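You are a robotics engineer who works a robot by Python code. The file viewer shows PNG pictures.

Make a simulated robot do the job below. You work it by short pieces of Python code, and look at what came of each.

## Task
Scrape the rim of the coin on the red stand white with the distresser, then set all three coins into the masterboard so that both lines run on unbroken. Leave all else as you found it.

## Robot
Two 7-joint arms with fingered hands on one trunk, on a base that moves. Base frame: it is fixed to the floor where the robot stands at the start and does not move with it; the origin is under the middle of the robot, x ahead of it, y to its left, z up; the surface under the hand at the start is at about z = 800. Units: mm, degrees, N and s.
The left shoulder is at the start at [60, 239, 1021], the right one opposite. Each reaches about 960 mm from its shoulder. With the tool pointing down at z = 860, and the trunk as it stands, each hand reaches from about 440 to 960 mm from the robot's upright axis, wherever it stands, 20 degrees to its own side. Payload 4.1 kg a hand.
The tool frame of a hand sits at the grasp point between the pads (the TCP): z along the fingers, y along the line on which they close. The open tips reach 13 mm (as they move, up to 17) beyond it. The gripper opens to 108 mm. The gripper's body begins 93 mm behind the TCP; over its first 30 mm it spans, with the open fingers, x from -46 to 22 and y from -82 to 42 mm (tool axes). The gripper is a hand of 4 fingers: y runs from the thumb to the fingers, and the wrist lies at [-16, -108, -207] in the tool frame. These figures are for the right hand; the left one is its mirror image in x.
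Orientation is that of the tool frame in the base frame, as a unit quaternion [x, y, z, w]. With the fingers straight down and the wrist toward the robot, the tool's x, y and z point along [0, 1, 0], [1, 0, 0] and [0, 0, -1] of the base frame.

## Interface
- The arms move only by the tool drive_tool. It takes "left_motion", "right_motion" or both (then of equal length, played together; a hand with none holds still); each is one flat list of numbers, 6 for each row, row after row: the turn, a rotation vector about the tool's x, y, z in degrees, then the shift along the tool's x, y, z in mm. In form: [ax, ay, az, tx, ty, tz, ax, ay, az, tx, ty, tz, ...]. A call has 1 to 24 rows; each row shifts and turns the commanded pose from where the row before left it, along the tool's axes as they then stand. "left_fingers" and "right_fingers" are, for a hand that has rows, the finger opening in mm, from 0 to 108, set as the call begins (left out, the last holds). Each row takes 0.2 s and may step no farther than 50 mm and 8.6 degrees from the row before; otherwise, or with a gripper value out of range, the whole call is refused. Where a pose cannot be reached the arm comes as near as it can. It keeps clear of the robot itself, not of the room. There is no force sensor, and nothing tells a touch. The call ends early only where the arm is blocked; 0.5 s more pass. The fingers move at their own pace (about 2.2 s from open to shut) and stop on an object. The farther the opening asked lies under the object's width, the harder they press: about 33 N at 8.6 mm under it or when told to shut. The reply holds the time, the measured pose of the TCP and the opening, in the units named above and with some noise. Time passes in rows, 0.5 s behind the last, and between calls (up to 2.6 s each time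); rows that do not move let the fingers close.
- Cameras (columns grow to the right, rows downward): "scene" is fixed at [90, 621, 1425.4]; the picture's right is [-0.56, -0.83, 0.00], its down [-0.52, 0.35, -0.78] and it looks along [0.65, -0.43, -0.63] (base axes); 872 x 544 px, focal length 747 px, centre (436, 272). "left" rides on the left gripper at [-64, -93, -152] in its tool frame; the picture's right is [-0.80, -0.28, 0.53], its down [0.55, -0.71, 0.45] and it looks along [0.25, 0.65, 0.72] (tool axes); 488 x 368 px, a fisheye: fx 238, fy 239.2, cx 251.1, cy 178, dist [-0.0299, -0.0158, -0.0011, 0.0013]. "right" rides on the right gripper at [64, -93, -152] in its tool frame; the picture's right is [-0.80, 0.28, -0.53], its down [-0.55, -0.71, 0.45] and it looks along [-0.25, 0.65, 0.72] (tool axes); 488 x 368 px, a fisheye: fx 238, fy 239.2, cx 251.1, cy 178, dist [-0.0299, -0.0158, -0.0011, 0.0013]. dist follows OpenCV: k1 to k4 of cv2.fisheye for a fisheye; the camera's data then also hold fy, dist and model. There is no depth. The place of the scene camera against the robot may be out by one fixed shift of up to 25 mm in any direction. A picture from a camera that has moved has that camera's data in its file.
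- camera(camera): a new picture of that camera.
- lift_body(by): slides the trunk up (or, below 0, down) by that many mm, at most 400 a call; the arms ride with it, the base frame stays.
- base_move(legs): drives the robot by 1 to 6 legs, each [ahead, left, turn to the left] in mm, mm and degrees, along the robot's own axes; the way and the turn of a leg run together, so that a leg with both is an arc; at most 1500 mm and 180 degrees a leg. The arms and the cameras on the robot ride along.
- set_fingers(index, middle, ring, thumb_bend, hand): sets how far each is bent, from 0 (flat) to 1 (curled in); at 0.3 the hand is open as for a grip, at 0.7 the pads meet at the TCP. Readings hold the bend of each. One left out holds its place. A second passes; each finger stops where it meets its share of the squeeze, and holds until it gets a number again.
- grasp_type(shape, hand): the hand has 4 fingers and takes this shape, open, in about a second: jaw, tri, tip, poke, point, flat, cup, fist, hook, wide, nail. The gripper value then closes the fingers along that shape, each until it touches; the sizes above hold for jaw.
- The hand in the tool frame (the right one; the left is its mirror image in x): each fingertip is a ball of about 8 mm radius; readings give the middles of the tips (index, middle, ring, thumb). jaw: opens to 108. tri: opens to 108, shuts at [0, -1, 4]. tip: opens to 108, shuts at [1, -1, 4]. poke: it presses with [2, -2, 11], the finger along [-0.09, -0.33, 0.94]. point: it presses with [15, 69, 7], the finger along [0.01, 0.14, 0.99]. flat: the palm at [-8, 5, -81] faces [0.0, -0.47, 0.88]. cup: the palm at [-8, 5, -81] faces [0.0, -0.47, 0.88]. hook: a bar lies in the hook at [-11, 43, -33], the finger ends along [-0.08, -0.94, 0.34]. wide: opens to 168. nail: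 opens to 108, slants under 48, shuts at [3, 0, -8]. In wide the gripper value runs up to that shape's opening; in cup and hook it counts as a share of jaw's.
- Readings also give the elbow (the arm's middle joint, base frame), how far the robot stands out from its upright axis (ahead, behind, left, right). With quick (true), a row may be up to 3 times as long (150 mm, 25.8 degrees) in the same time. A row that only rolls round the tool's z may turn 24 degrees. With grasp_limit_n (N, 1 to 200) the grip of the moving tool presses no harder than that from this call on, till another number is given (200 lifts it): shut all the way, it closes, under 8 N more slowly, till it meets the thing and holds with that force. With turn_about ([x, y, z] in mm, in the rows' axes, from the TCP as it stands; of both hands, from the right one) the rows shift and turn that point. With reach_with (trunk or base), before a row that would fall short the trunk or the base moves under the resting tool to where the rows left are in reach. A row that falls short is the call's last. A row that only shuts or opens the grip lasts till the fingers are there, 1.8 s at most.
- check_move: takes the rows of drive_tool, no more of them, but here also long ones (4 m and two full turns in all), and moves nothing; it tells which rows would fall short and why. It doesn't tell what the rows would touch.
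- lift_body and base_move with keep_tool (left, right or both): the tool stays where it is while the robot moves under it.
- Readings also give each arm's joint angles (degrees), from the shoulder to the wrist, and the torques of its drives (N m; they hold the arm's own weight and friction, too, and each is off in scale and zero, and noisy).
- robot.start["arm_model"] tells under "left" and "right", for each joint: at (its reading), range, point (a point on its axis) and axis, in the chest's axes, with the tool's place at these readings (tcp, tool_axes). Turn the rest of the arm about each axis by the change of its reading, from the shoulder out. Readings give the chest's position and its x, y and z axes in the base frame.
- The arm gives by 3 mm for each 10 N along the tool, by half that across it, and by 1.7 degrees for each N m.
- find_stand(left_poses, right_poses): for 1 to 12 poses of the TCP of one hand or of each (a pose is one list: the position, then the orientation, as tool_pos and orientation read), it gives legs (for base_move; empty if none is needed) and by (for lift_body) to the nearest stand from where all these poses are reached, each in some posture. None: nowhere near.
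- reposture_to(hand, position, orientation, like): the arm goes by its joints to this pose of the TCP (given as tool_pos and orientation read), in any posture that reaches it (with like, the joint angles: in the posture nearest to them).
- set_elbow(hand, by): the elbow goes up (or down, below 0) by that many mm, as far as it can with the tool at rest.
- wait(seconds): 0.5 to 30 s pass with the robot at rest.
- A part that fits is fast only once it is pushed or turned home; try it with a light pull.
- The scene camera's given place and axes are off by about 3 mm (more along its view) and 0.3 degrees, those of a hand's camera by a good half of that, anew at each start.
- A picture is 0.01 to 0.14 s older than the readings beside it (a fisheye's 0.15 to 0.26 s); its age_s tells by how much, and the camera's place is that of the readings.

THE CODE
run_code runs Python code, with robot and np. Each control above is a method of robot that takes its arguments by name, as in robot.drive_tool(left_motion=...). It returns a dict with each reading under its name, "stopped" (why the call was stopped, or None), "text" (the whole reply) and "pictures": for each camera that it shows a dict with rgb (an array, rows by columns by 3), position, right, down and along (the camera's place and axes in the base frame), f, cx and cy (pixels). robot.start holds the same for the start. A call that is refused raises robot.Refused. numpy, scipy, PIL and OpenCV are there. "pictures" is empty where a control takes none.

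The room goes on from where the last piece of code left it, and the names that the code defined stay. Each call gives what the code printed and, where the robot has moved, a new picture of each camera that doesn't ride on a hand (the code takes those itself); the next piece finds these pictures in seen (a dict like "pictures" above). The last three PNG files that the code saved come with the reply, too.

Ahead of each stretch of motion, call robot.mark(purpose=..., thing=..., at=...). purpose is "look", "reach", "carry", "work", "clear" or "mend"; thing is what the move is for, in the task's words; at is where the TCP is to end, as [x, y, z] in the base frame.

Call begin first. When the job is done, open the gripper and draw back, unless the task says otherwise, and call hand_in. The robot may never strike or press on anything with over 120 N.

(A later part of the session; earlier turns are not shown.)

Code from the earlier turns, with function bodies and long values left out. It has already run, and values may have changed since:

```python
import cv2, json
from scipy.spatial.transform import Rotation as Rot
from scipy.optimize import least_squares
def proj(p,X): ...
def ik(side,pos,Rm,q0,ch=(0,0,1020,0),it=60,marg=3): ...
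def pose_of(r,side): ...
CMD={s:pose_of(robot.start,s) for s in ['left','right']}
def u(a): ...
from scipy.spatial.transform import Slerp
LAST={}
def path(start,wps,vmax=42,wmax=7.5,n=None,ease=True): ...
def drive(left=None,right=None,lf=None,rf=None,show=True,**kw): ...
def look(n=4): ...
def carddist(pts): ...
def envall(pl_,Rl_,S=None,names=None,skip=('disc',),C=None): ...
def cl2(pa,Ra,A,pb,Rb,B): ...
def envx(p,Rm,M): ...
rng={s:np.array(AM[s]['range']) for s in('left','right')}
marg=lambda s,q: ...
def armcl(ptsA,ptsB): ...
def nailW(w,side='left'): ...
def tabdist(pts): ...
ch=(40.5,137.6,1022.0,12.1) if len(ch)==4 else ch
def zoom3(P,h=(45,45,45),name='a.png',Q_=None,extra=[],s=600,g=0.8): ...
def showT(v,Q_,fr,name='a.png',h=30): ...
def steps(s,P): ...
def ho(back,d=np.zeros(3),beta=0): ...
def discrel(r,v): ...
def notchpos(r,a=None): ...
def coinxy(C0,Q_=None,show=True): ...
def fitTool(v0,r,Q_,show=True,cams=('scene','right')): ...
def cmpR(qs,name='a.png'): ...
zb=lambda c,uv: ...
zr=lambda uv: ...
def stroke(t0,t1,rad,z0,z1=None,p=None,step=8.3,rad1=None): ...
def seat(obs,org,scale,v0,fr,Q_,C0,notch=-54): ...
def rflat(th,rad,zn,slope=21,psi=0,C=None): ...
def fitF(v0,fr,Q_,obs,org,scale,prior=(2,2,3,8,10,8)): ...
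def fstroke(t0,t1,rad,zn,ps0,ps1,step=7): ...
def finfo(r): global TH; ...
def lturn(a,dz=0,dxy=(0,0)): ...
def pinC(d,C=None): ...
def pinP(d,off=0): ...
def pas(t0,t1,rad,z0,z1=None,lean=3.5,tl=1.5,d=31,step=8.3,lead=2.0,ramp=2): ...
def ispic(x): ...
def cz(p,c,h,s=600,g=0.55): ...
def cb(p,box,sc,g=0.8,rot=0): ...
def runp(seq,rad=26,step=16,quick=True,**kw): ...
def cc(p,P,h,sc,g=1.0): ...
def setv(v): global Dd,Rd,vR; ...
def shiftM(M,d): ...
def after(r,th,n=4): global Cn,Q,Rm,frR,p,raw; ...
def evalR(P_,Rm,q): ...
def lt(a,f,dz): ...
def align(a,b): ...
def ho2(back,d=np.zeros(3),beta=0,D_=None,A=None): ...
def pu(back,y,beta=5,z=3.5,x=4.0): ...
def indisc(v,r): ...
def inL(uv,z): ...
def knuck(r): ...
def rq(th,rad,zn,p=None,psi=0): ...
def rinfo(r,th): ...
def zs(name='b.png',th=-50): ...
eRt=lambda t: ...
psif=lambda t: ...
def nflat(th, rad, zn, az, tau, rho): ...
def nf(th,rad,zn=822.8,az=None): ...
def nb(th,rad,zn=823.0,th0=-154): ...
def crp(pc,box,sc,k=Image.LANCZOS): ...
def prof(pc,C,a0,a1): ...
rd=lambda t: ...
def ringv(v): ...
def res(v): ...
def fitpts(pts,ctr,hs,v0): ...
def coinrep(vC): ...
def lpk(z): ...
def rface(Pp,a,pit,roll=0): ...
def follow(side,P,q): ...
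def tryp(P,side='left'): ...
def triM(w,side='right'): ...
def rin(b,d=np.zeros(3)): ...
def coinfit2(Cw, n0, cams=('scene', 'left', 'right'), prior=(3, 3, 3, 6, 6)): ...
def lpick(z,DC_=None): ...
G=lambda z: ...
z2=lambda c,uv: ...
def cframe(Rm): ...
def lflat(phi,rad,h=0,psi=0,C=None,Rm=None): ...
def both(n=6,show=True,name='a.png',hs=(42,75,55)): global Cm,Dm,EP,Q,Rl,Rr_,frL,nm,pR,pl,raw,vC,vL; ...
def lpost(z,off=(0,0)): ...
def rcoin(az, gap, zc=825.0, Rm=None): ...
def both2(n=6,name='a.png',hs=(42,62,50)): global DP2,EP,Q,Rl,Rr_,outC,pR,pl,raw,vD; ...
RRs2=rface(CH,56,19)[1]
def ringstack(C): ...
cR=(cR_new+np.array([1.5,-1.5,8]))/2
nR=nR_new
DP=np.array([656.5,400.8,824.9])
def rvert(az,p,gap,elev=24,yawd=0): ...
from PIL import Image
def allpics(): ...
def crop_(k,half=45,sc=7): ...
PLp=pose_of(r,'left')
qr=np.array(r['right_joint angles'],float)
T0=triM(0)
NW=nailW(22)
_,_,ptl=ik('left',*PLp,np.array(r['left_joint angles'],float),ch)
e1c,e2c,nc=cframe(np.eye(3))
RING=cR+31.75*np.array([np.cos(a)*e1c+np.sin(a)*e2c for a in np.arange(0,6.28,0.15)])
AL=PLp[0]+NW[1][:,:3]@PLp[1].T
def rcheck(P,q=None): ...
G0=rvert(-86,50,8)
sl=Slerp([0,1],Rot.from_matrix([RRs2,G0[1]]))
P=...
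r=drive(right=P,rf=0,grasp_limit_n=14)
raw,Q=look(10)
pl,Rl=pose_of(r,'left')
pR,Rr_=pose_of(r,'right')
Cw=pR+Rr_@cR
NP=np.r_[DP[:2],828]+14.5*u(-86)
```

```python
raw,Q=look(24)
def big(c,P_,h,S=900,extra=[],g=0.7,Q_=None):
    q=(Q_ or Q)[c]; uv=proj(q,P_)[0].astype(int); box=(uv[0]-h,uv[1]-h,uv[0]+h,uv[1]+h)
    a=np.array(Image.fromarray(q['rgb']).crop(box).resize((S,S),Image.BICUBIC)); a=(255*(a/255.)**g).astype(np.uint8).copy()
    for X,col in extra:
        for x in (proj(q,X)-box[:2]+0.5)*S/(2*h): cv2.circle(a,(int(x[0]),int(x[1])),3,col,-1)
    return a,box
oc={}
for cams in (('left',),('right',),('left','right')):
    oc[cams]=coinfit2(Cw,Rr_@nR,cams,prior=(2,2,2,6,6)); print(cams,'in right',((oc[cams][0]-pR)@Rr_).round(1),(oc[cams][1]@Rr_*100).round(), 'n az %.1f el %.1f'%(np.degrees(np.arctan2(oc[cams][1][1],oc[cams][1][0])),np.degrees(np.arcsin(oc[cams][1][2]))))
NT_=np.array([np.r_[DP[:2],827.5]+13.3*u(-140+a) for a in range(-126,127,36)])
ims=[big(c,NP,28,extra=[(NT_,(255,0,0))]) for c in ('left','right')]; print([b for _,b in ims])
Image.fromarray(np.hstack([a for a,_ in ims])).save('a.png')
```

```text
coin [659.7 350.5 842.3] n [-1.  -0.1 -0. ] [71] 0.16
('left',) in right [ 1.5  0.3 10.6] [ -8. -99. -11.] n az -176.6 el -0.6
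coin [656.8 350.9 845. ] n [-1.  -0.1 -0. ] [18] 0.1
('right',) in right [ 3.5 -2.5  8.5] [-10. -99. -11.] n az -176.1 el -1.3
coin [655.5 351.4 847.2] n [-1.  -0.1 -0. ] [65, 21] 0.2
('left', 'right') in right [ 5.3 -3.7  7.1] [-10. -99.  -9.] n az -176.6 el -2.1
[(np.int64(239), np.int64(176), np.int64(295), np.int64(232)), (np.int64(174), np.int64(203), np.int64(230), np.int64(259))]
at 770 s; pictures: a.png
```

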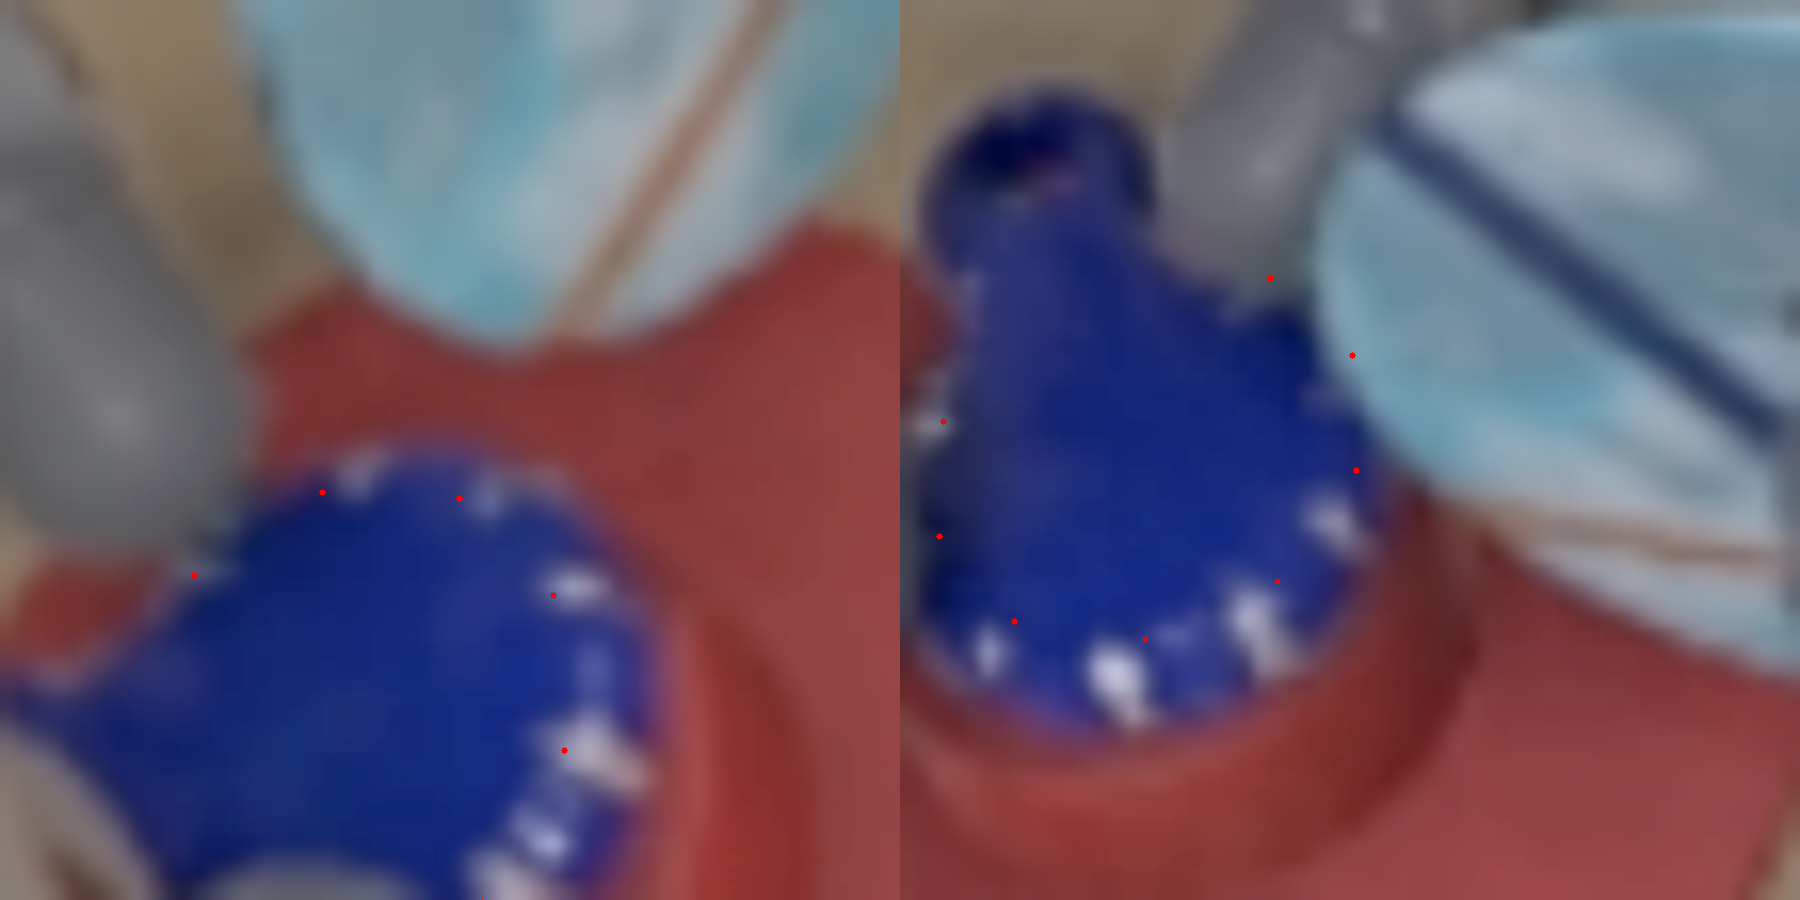

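```python
bx={c:b for c,(_,b) in zip(('left','right'),ims)}
tou=lambda c,p,h=28,S=900:(np.array(p,float))*2*h/S-0.5+np.array(bx[c][:2])
BLo={'left':{90:(355,482),54:(487,498),18:(577,587),-18:(588,742),-54:(497,878)},'right':{126:(335,308),90:(422,395),54:(428,520),18:(350,610),-18:(215,672),-54:(90,650)}}
def shiftq(q,d): q=dict(q); q['position']=np.array(q['position'])+d; return q
def resb(x):
    o=[]
    for c in BLo:
        q=Q[c] if c=='left' else shiftq(Q[c],x[3:6])
        for a,p in BLo[c].items(): o.append((proj(q,np.r_[x[:2],827.3]+x[6]*u(x[2]+a))[0]-tou(c,p))/0.4)
    return np.r_[np.concatenate(o),x[3:6]/2.0,(x[6]-13.2)/0.3]
s=least_squares(resb,np.r_[DP[:2],-140,0,0,0,13.2]); xb=s.x; print(xb.round(2),np.abs(s.fun).mean().round(2))
QR_=shiftq(Q['right'],xb[3:6]); Qj=dict(Q); Qj['right']=QR_
# texture match on the coin's plane
from scipy.ndimage import map_coordinates,gaussian_filter
def samp(q,X):
    uv=proj(q,X); a=np.asarray(q['rgb'],float); return np.stack([map_coordinates(a[...,k],[uv[:,1],uv[:,0]],order=1,mode='nearest') for k in range(3)],1)
def cplane(q,C_,n_,half=36,st=0.2):
    e1=np.cross([0,0,1.],n_); e1/=np.linalg.norm(e1); e2=np.cross(n_,e1); g=np.arange(-half,half,st)
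    A,B=np.meshgrid(g,-g); X=C_+A[...,None]*e1+B[...,None]*e2
    return samp(q,X.reshape(-1,3)).reshape(len(g),len(g),3),A,B
C_,n_,_=oc[('left',)]; Ct=C_+n_
best=[]
for t in np.arange(-4,4.1,0.5):
    # slide along the left camera's ray, so the left picture stays put
    d=Ct-Q['left']['position']; Cx=Ct+d*t/(-(d@n_)); 
    a,A,B=cplane(Q['left'],Cx,n_,st=0.4); b,_,_=cplane(QR_,Cx,n_,st=0.4)
    m=(np.hypot(A,B)<29)&(A<-10)
    f=lambda z:(z[m]-z[m].mean(0))/z[m].std(0)
    best.append((t,(f(a)*f(b)).mean().round(3),Cx.round(1)))
for b_ in best: print(b_)
Cx=max(best,key=lambda z:z[1])[2]
Image.fromarray(np.hstack([cplane(q,Cx,n_,st=0.08)[0] for q in (Q['left'],QR_)]).astype(np.uint8)).save('a.png')
```

```text
[ 655.7  399.5 -140.9    1.9   -1.8   -0.5   12.9] 0.61
(np.float64(-4.0), np.float64(0.173), array([654.5, 352.3, 847.2]))
(np.float64(-3.5), np.float64(0.253), array([655.1, 352. , 846.6]))
(np.float64(-3.0), np.float64(0.357), array([655.6, 351.8, 846. ]))
(np.float64(-2.5), np.float64(0.484), array([656.1, 351.6, 845.4]))
(np.float64(-2.0), np.float64(0.624), array([656.6, 351.3, 844.8]))
(np.float64(-1.5), np.float64(0.751), array([657.2, 351.1, 844.1]))
(np.float64(-1.0), np.float64(0.854), array([657.7, 350.9, 843.5]))
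(np.float64(-0.5), np.float64(0.927), array([658.2, 350.6, 842.9]))
(np.float64(0.0), np.float64(0.967), array([658.7, 350.4, 842.3]))
(np.float64(0.5), np.float64(0.97), array([659.2, 350.2, 841.6]))
(np.float64(1.0), np.float64(0.935), array([659.8, 349.9, 841. ]))
(np.float64(1.5), np.float64(0.87), array([660.3, 349.7, 840.4]))
(np.float64(2.0), np.float64(0.783), array([660.8, 349.5, 839.8]))
(np.float64(2.5), np.float64(0.683), array([661.3, 349.2, 839.1]))
(np.float64(3.0), np.float64(0.58), array([661.9, 349. , 838.5]))
(np.float64(3.5), np.float64(0.478), array([662.4, 348.8, 837.9]))
(np.float64(4.0), np.float64(0.383), array([662.9, 348.5, 837.3]))
at 770 s; pictures: a.png
```

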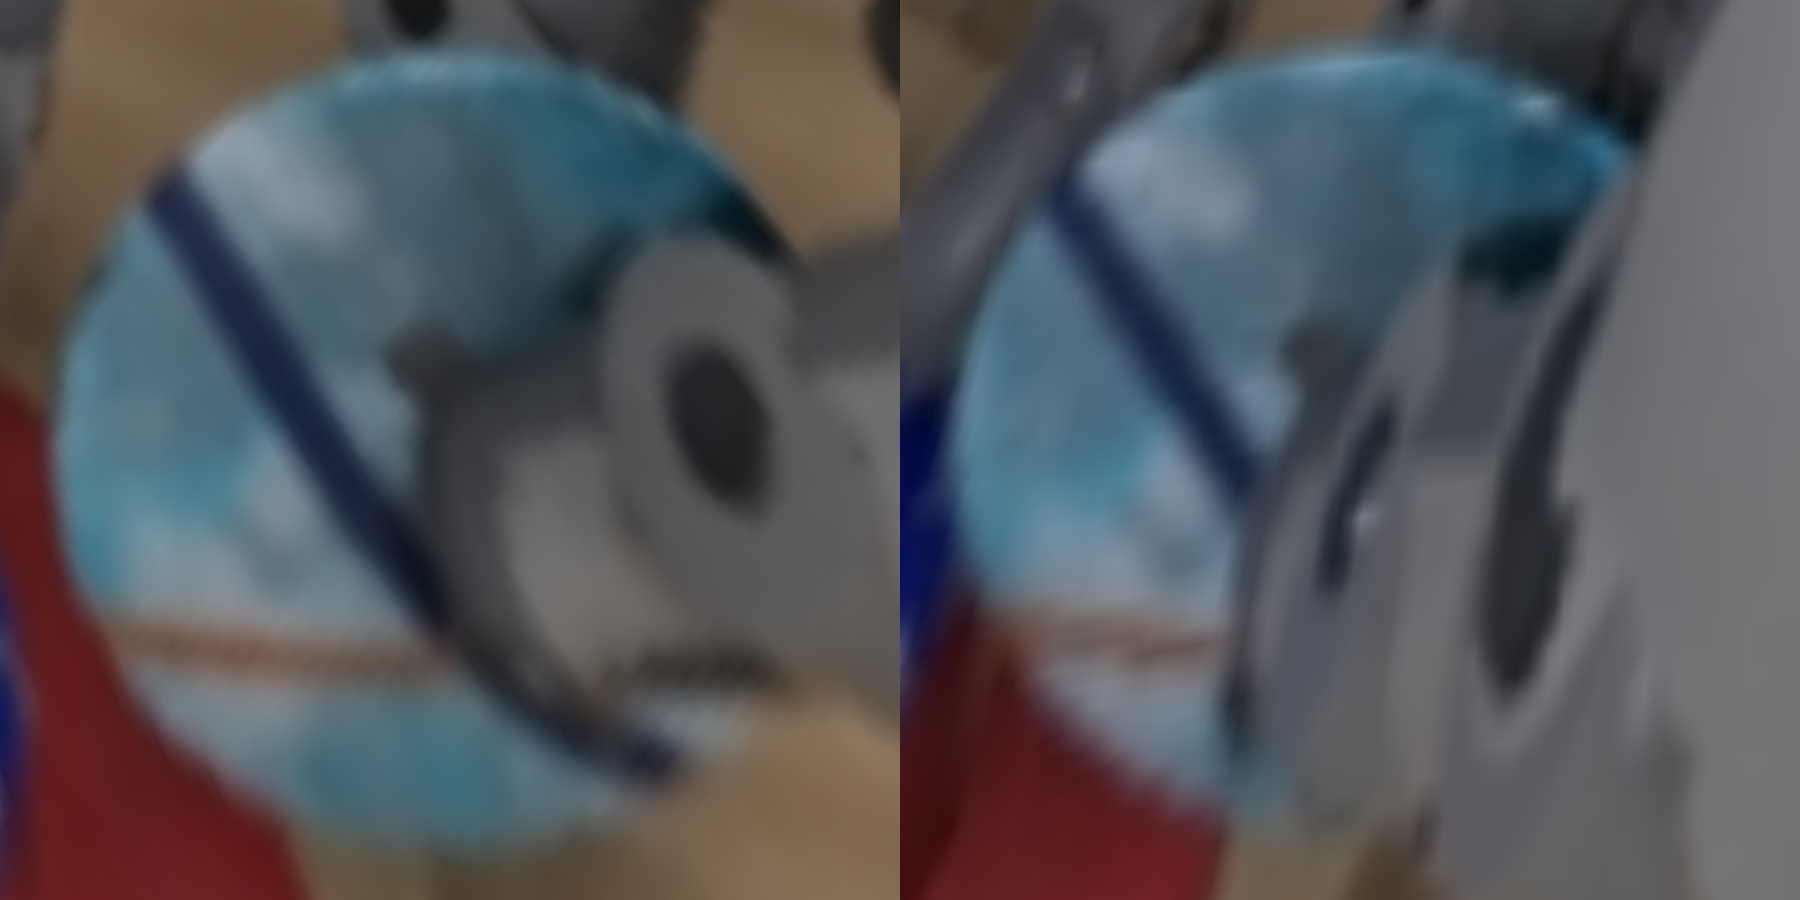

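```python
Cnow=np.array([659.8,350.35,841.9]); cR2=(Cnow-xb[3:6]-pR)@Rr_; print(cR2)
OFFA=Cnow-(G0[0]+G0[1]@cR2); print(OFFA)
AZN=-86.9; NN=np.array([655.7,399.5,828.3])+14.7*u(AZN)
def rv2(p,gap,lat=0,elev=31):
    Rm=rvert(-86,p,0)[1]; C=NN+(31.75+gap)*(np.cos(np.radians(elev))*u(AZN)+np.sin(np.radians(elev))*np.array([0,0,1.]))+lat*u(AZN+90)
    return C-OFFA-Rm@cR2,Rm
def rforce(n=8):
    T=np.mean([robot.camera(camera='right').get('right_joint torques',np.full(7,np.nan)) for _ in range(1)],0); return T
P=[rv2(50,4),rv2(50,1.5),rv2(50,0),rv2(50,-1.2),rv2(50,-2.0),rv2(50,-2.0)]
print(steps('right',P),[p_[0].round(1) for p_ in P])
robot.mark(purpose='work',thing='rim of the coin from the red stand, in a notch of the distresser',at=P[-1][0].round().tolist())
r=drive(right=P,rf=0,grasp_limit_n=14)
def seeA(n=12,name='a.png',h=28):
    global raw,Q,pR,Rr_,pl,Rl,Cw
    r=LAST['r']; raw,Q=look(n); pR,Rr_=pose_of(r,'right'); pl,Rl=pose_of(r,'left'); Cw=pR+Rr_@cR2+xb[3:6]
    C_,n_,_=coinfit2(Cw,Rr_@nR,('left',),prior=(1,1,1,4,4)); d=C_-NN
    print('left cam: gap %.1f lat %.1f'%(np.hypot(d@u(AZN),d[2])-31.75,(d-n_*((d@n_)*0)-(d@u(AZN))*np.cross(n_,[0,0,1.])/(np.cross(n_,[0,0,1.])@u(AZN)))@u(AZN+90)),'n az %.1f'%np.degrees(np.arctan2(n_[1],n_[0])),'pred',Cw.round(1),'left',pl.round(1),r['left_gripper_width'])
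    Image.fromarray(np.hstack([big(c,NN+3*u(AZN)-(xb[3:6] if c=='right' else 0),h)[0] for c in ('left','right')])).save(name)
seeA()
```

```text
[ 2.8 -1.6 11.4]
[-1.3 -2.2  1. ]
(np.float64(0.0), np.float64(6.4)) [array([660. , 346.7, 852.6]), array([659.9, 348.9, 851.3]), array([659.9, 350.2, 850.6]), array([659.8, 351.2, 849.9]), array([659.8, 351.9, 849.5]), array([659.8, 351.9, 849.5])]
t 772.0 stopped None chest [40.9, 137.4, 1012.8]
right [657.8 352.1 853.1] err [-2.   0.2  3.6] rot [ 0.2  0.4 -0. ] w 0.0 tips [[9.5, 3.0, 4.2], [-9.9, 4.9, 4.8], [-27.1, -3.6, -71.3], [1.0, -9.0, 3.3]] bend [0.71, 0.71, 1.0, 0.69] 
   q [116.2, 34.7, -110.8, 103.1, -135.1, 43.0, -24.0] tau [28.99, 4.98, 5.94, -2.81, -0.59, -0.35, 0.02]
coin [658.8 358.2 845.2] n [-1.  -0.1 -0. ] [54] 0.12
left cam: gap -0.2 lat 0.5 n az -176.2 pred [659.1 360.  845.7] left [657.5 407.2 828.4] 22.9
at 772 s; pictures: scene, a.png
```

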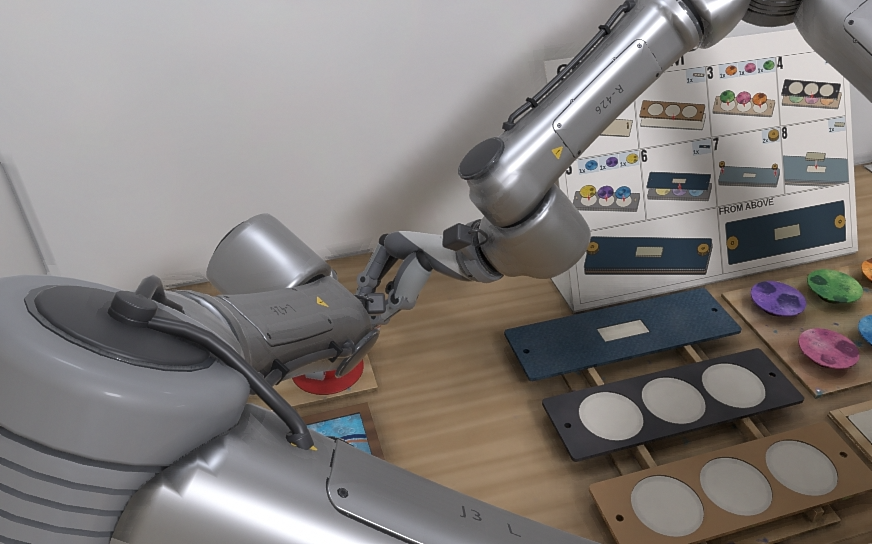

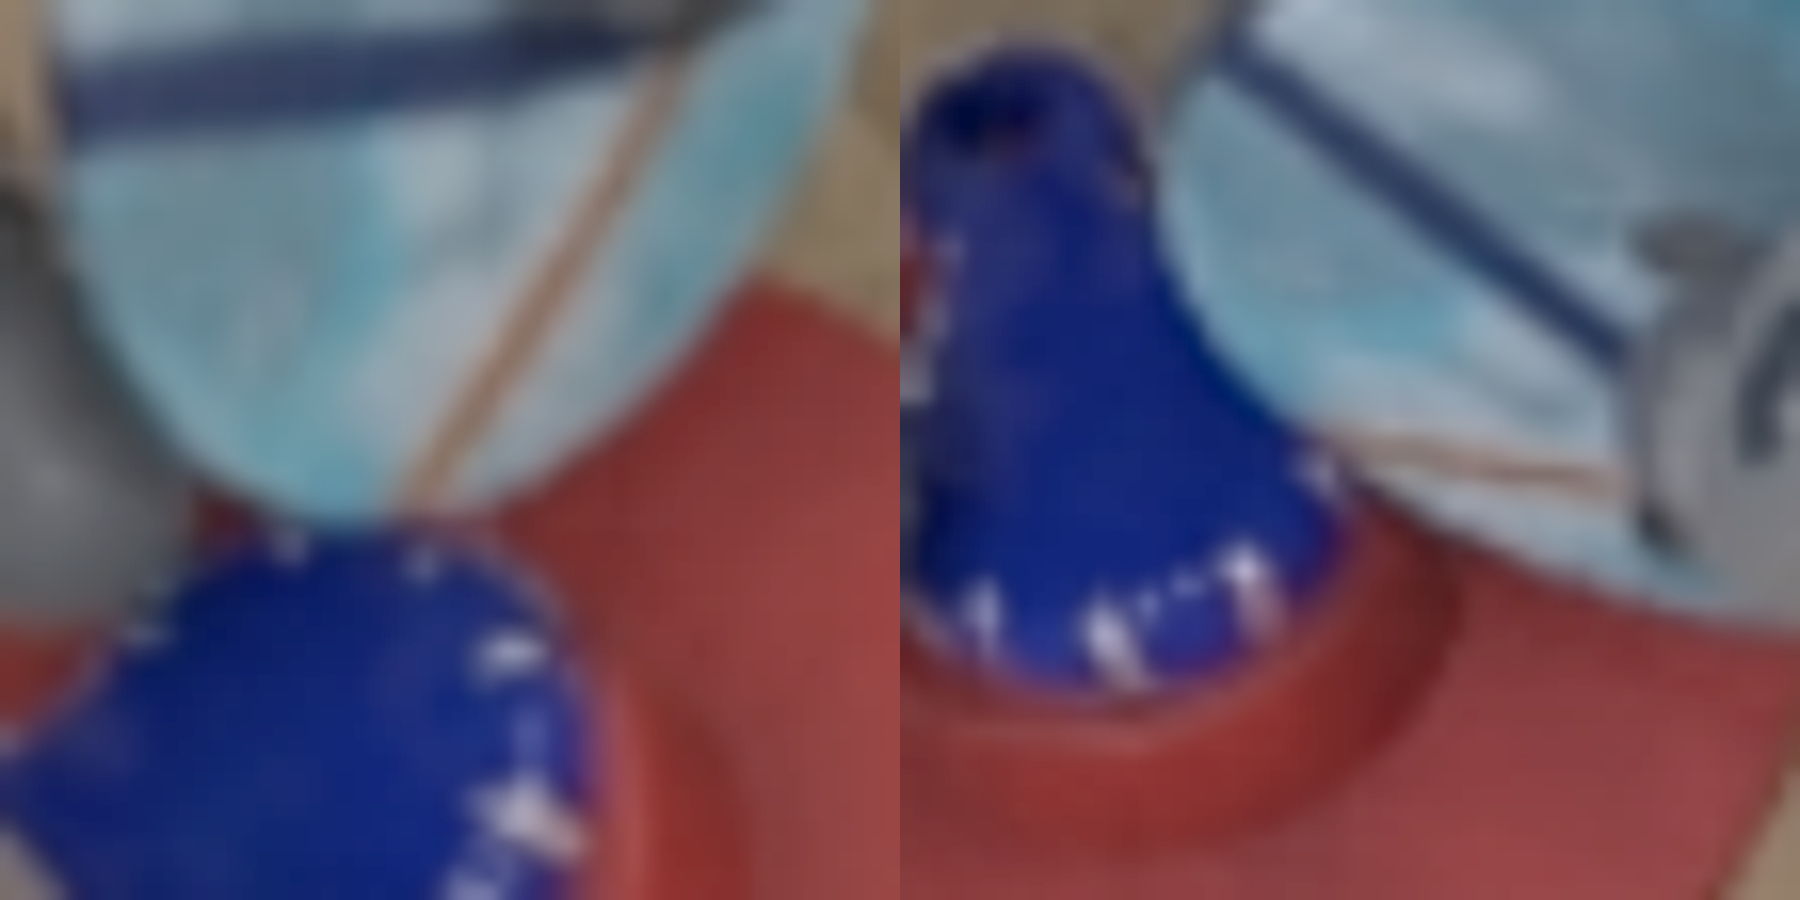

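```python
REC=[]
def stroke(lat,gap,amp=11,cyc=1,p0=51,st=5.5,elev=31):
    P=[]
    for k in range(cyc):
        for p in list(np.arange(p0+st,p0+amp+0.1,st))+list(np.arange(p0+amp-st,p0-amp-0.1,-st))+list(np.arange(p0-amp+st,p0+0.1,st)): P.append(rv2(p,gap,lat,elev))
    return P
def rec(tag):
    seeA(10); REC.append((tag,Q,LAST['r']))
rec('start')
for lat in (-0.8,-1.6,-2.4):
    r=drive(right=stroke(lat,-2.0),rf=0,grasp_limit_n=14,show=False); p,Rm=pose_of(r,'right')
    print('lat',lat,'err',(p-CMD['right'][0]).round(1),r['right_joint torques'],r['right_fingertips'][:2]); rec(lat)
def sheet(REC,c,P_,h,S=450,g=0.7): return np.hstack([big(c,P_,h,S,Q_=q,g=g)[0] for _,q,_ in REC])
Image.fromarray(np.vstack([sheet(REC[-4:],'left',NN+2*u(AZN),16),sheet(REC[-4:],'right',NN+2*u(AZN)-xb[3:6],16)])).save('a.png')
```

```text
coin [658.9 358.1 845. ] n [-1.  -0.1 -0. ] [54] 0.15
left cam: gap -0.2 lat 0.7 n az -176.2 pred [659.1 360.  845.7] left [657.5 407.2 828.4] 22.9
lat -0.8 err [-2.3  0.4  0.3] [29.64, 5.82, 4.78, -3.77, -0.54, 0.26, -0.12] [[9.5, 3.4, 4.5], [-9.9, 4.9, 4.8]]
coin [657.2 358.9 845.7] n [-1.  -0.1 -0. ] [50] 0.15
left cam: gap -0.6 lat -0.6 n az -177.1 pred [658.  360.  842.5] left [657.5 407.4 828.4] 23.0
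lat -1.6 err [-2.7  0.3  2.2] [27.49, 5.82, 5.21, -3.54, -0.64, 0.38, 0.11] [[9.5, 3.4, 4.5], [-9.9, 4.9, 4.8]]
coin [656.1 359.6 844.2] n [-1. -0. -0.] [45] 0.1
left cam: gap -2.0 lat -1.2 n az -178.2 pred [656.8 359.9 844.3] left [657.6 407.1 828.7] 21.8
lat -2.4 err [-2.9  0.7  0.4] [27.77, 6.06, 5.13, -3.22, -0.46, 0.34, -0.09] [[9.5, 3.4, 4.5], [-9.9, 4.9, 4.8]]
coin [655.7 359.1 844. ] n [-1. -0. -0.] [48] 0.1
left cam: gap -1.7 lat -1.7 n az -177.8 pred [655.8 360.3 842.5] left [657.5 407.  828.5] 22.2
at 778 s; pictures: scene, a.png
```

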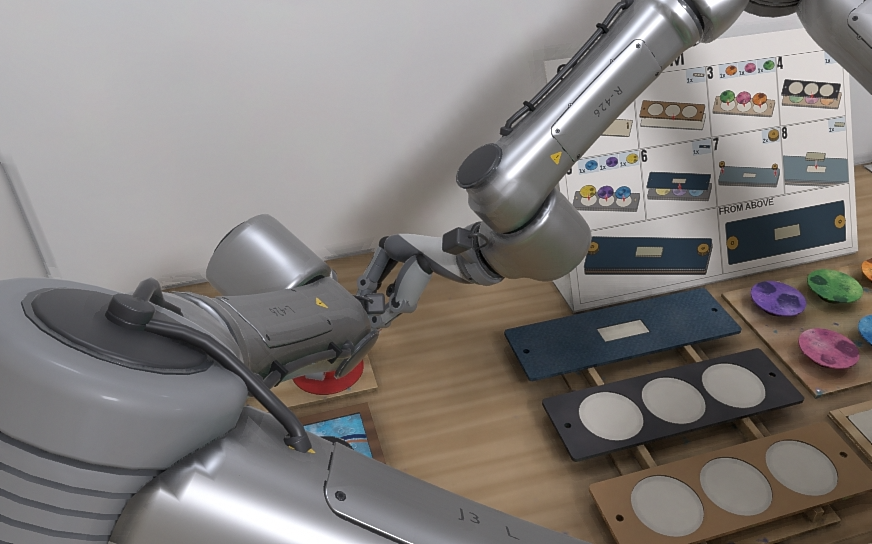

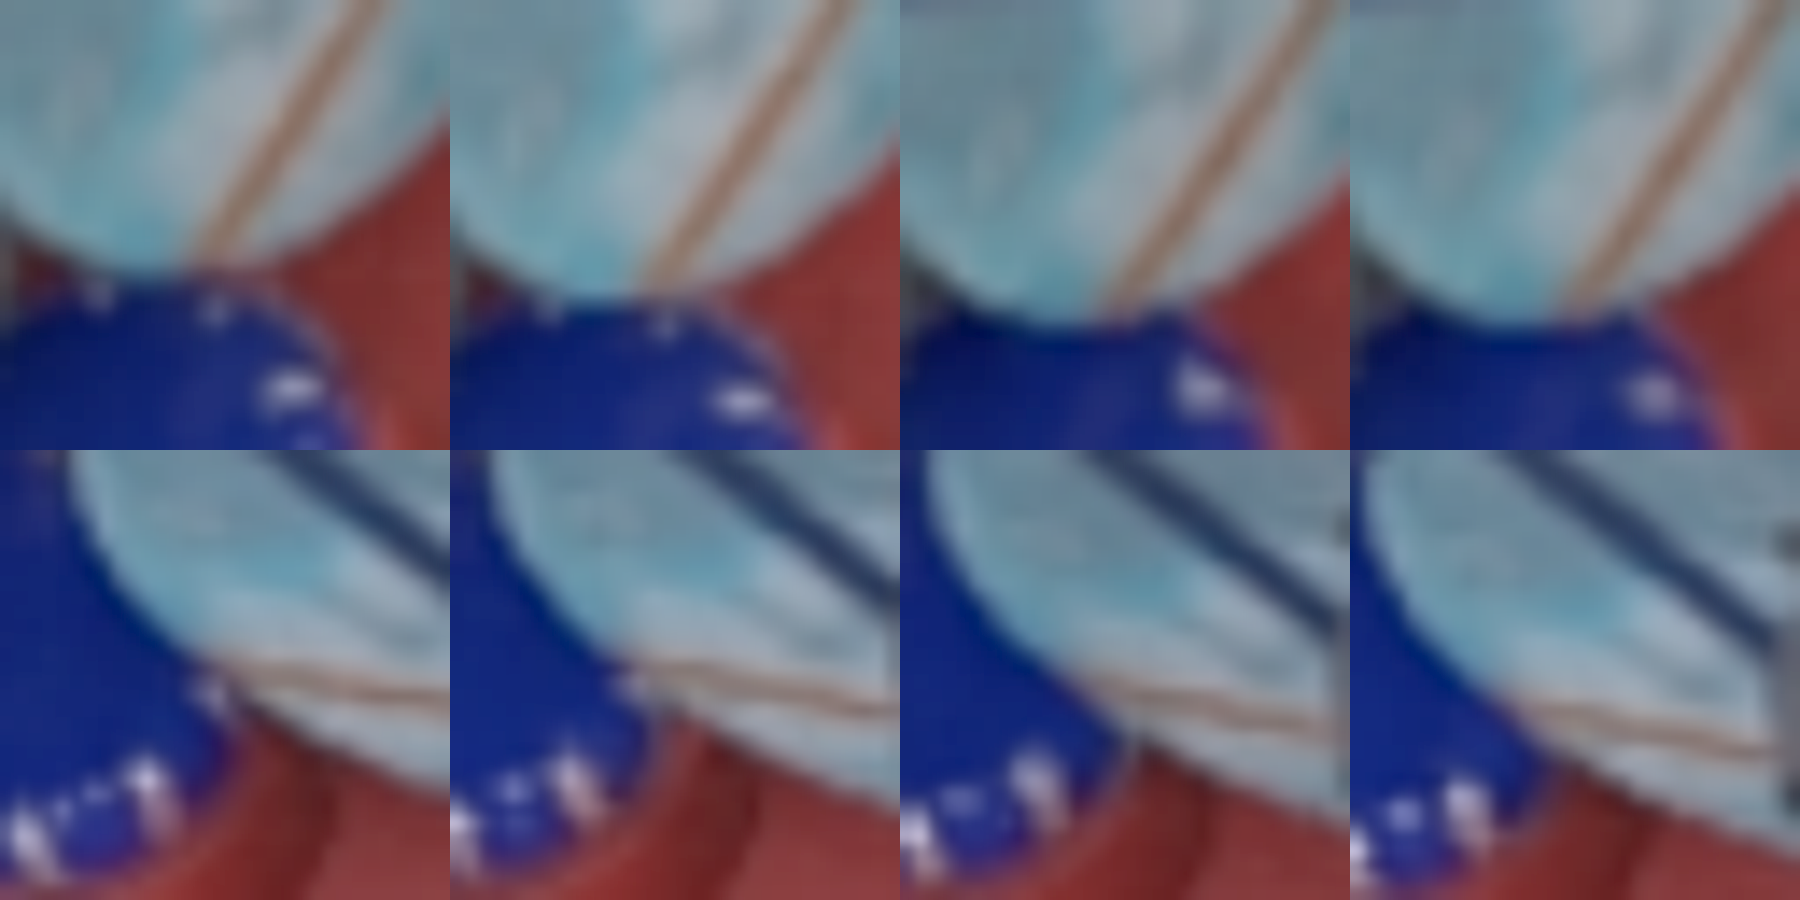

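```python
r=drive(right=stroke(-2.0,-3.2,amp=12,st=6,cyc=3),rf=0,grasp_limit_n=14,show=False); p,Rm=pose_of(r,'right')
print('err',(p-CMD['right'][0]).round(1),r['right_joint torques'],r['right_fingertips'][:2]); rec('firm')
seeA(16)
C_,n_,_=coinfit2(Cw,Rr_@nR,('left',),prior=(1,1,1,4,4))
Image.fromarray(np.hstack([cplane(q,C_+n_,n_,st=0.08)[0] for q in (Q['left'],shiftq(Q['right'],xb[3:6]))]).astype(np.uint8)).save('b.png')
```

```text
err [-3.4  1.6  1.3] [27.06, 5.53, 4.55, -3.32, -0.66, 0.1, -0.06] [[8.7, 2.7, 4.3], [-9.9, 4.9, 4.8]]
coin [655.1 360.1 845. ] n [-1. -0. -0.] [48] 0.11
left cam: gap -2.0 lat -1.7 n az -179.4 pred [655.6 362.2 842.8] left [656.7 405.5 827.9] 22.2
coin [655.1 360.1 845. ] n [-1. -0. -0.] [48] 0.14
left cam: gap -2.0 lat -1.6 n az -179.4 pred [655.6 362.2 842.8] left [656.7 405.5 827.9] 22.2
coin [655.1 360.1 845. ] n [-1. -0. -0.] [48] 0.14
at 784 s; pictures: scene, a.png, b.png
```

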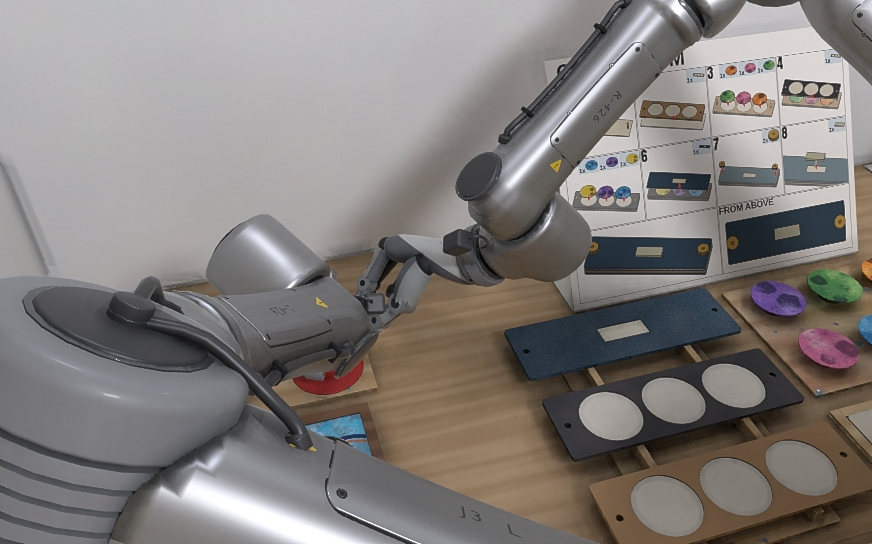

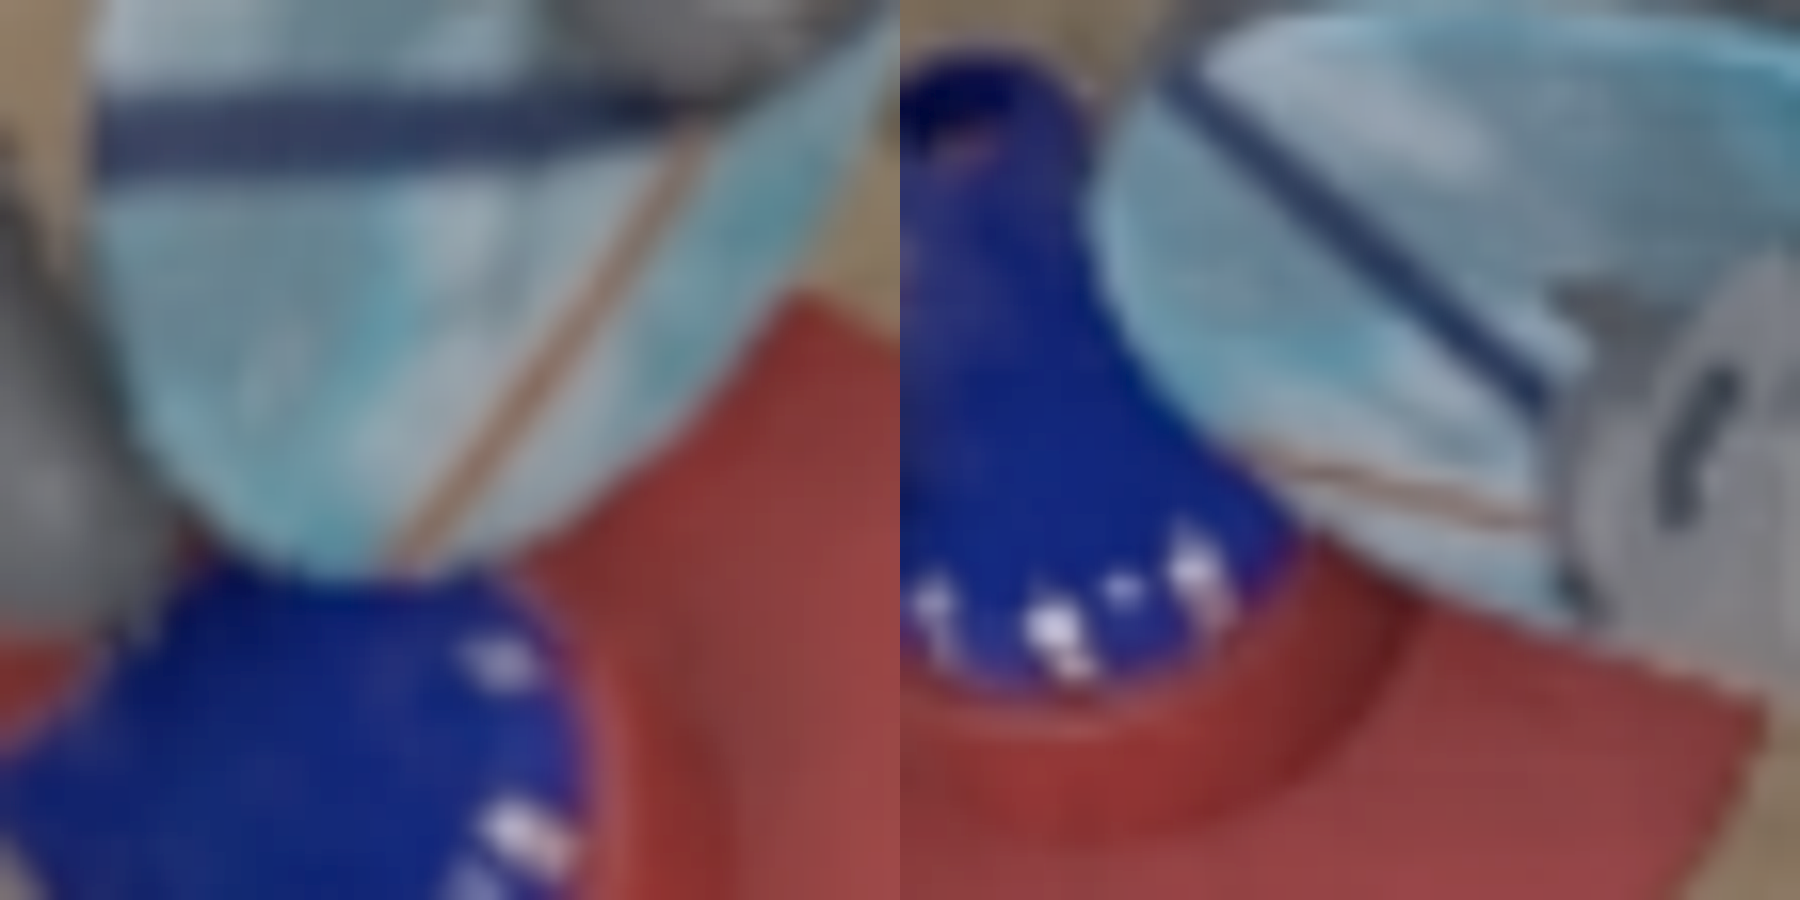

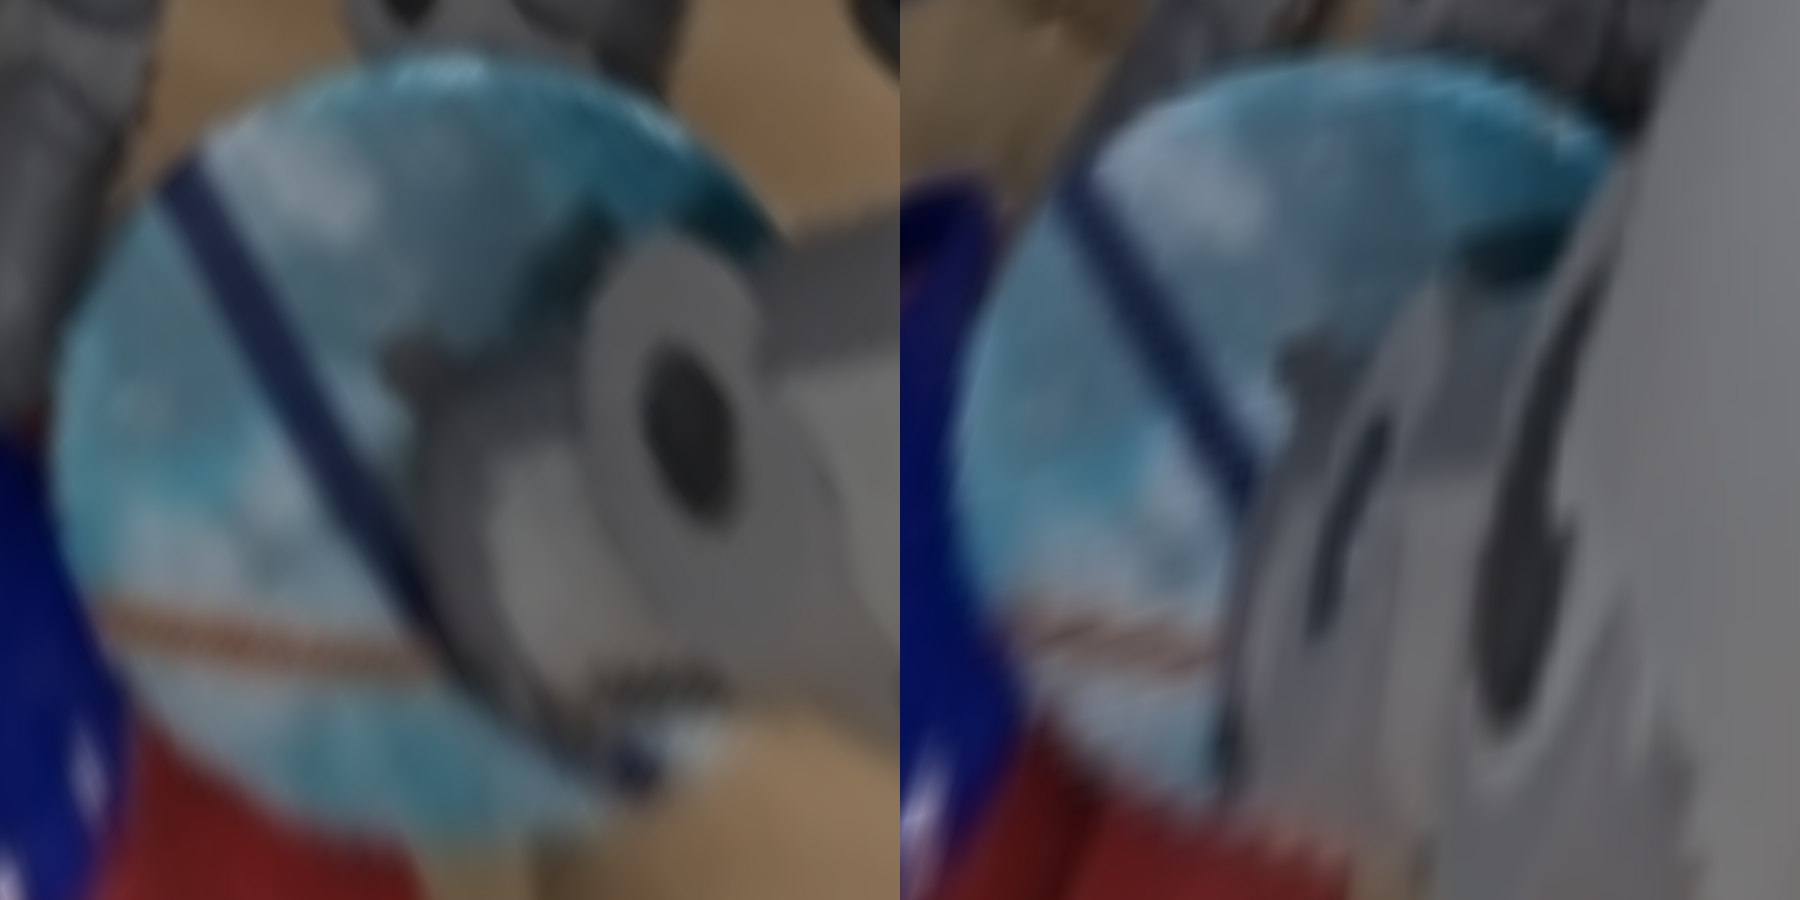

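```python
def jointfit(BLo,bx,x0,h=28):
    tou=lambda c,p:(np.array(p,float))*2*h/900-0.5+np.array(bx[c][:2])
    def resb(x):
        o=[]
        for c in BLo:
            q=Q[c] if c=='left' else shiftq(Q[c],x[3:6])
            for a,p in BLo[c].items(): o.append((proj(q,np.r_[x[:2],827.3]+12.9*u(x[2]+a))[0]-tou(c,p))/0.4)
        return np.r_[np.concatenate(o),(x[3:6]-x0[3:6])/2.0,(x[2]-x0[2])/5]
    s=least_squares(resb,x0[:6]); return s.x,np.abs(s.fun).mean()
def texfit(sh,C_,n_):
    QR_=shiftq(Q['right'],sh); Ct=C_+0.75*n_; best=[]
    for t in np.arange(-3,3.1,0.25):
        d=Ct-Q['left']['position']; Cx=Ct+d*t/(-(d@n_))
        a,A,B=cplane(Q['left'],Cx,n_,st=0.5); b,_,_=cplane(QR_,Cx,n_,st=0.5); m=(np.hypot(A,B)<29)&(A<-10)
        f=lambda z:(z[m]-z[m].mean(0))/z[m].std(0); best.append(((f(a)*f(b)).mean(),t,Cx-0.75*n_))
    return max(best,key=lambda z:z[0])
def rel(x,C_,n_,a=54):
    az=x[2]+a; N_=np.r_[x[:2],828.3]+14.7*u(az); e=np.cross(n_,[0,0,1.]); e/=np.linalg.norm(e); e*=np.sign(e@u(az)); d=C_-N_
    print('notch az %.1f'%az,'gap to mouth corner %.2f'%(np.hypot(d@e,d[2])-31.75),'lat %.2f'%(-(d@n_)),'elev %.0f'%np.degrees(np.arctan2(d[2],d@e)))
bx2={c:big(c,NN+3*u(AZN)-(xb[3:6] if c=='right' else 0),28)[1] for c in ('left','right')}
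x2,e_=jointfit({'left':{18:(500,660),-18:(512,822),126:(140,632)},'right':{18:(292,568),-18:(152,625),-54:(32,600)}},bx2,xb); print(x2.round(1),e_)
sc_,t_,Cm=texfit(x2[3:6],C_,n_); print(sc_,t_,Cm); rel(x2,Cm,n_); rel(x2,C_,n_)
ex=lambda sh:[(np.array([np.r_[x2[:2],827.3]+12.9*u(x2[2]+a) for a in range(-126,127,36)])-sh,(255,0,0)),(np.array([np.r_[x2[:2],828.3]+14.7*u(a) for a in range(0,360,6)])-sh,(0,255,0))]
Image.fromarray(np.hstack([big(c,NN+3*u(AZN)-(xb[3:6] if c=='right' else 0),22,extra=ex(x2[3:6] if c=='right' else 0))[0] for c in ('left','right')])).save('a.png')
```

```text
[ 656.4  400.7 -141.2    2.6   -1.9   -0.3] 0.5715473836757642
0.9534645433164942 0.5 [655.6 359.9 844.3]
notch az -87.2 gap to mouth corner -1.12 lat -1.10 elev 32
notch az -87.2 gap to mouth corner -0.95 lat -1.60 elev 33
at 784 s; pictures: a.png
```

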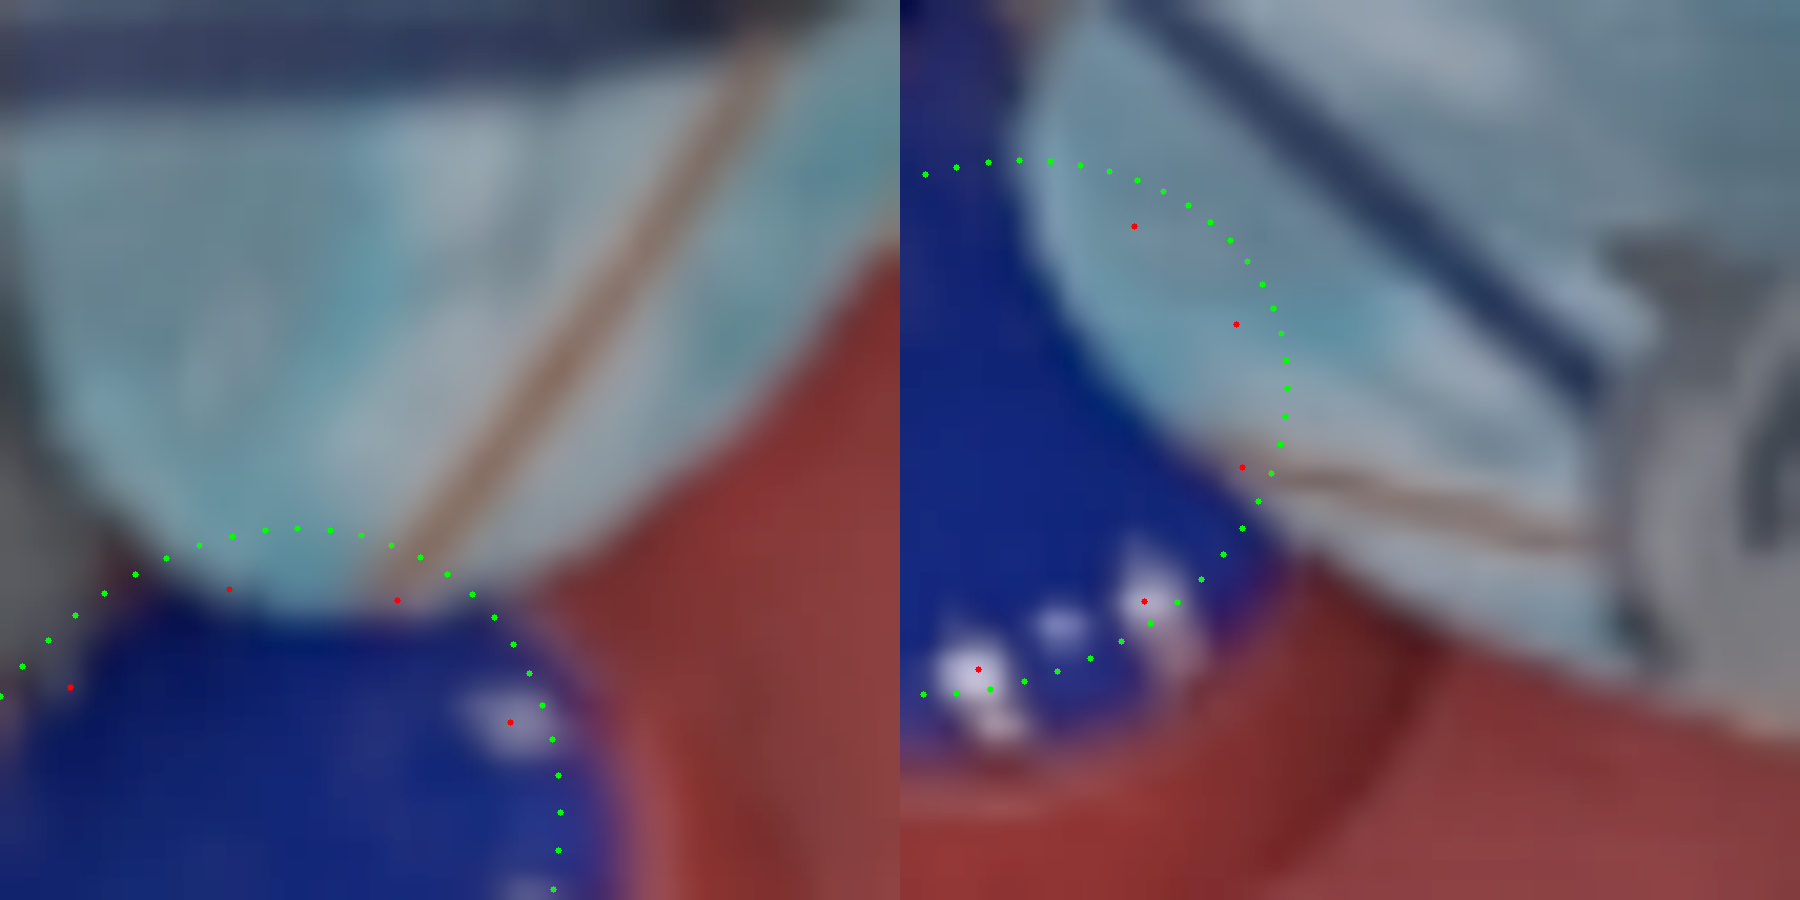

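```python
for lat in (-4.5,0.8):
    P=stroke(lat,-3.2,amp=12,st=6); l0=-2.0 if lat<0 else -4.5
    P[0]=rv2(57,-3.2,l0+(lat-l0)*0.4); P[1]=rv2(63,-3.2,l0+(lat-l0)*0.8)
    r=drive(right=P,rf=0,grasp_limit_n=14,show=False); p,Rm=pose_of(r,'right')
    print('lat',lat,'err',(p-CMD['right'][0]).round(1),r['right_joint torques'],r['right_fingertips'][:2]); rec(lat)
Image.fromarray(np.vstack([sheet(REC[-3:],'left',NN+2*u(AZN),20,600),sheet(REC[-3:],'right',NN+2*u(AZN)-xb[3:6],20,600)])).save('a.png')
```

```text
lat -4.5 err [-4.3  1.2  2. ] [28.38, 5.27, 3.89, -3.65, -0.38, -0.18, -0.16] [[8.7, 2.7, 4.3], [-9.9, 4.9, 4.8]]
coin [652.2 360.  845.7] n [-1.   0.1 -0.1] [45] 0.12
left cam: gap -1.7 lat -2.7 n az 176.2 pred [652.2 361.7 843.5] left [657.  405.  827.8] 22.3
lat 0.8 err [-4.9  0.8  0.4] [29.02, 4.68, 4.27, -3.71, -0.66, -0.1, 0.01] [[8.7, 2.7, 4.3], [-9.9, 4.9, 4.8]]
coin [656.7 359.2 843.8] n [-1. -0. -0.] [55] 0.12
left cam: gap -1.8 lat -0.4 n az -178.8 pred [656.9 361.6 841.9] left [657.1 405.7 827.9] 22.0
at 788 s; pictures: scene, a.png
```

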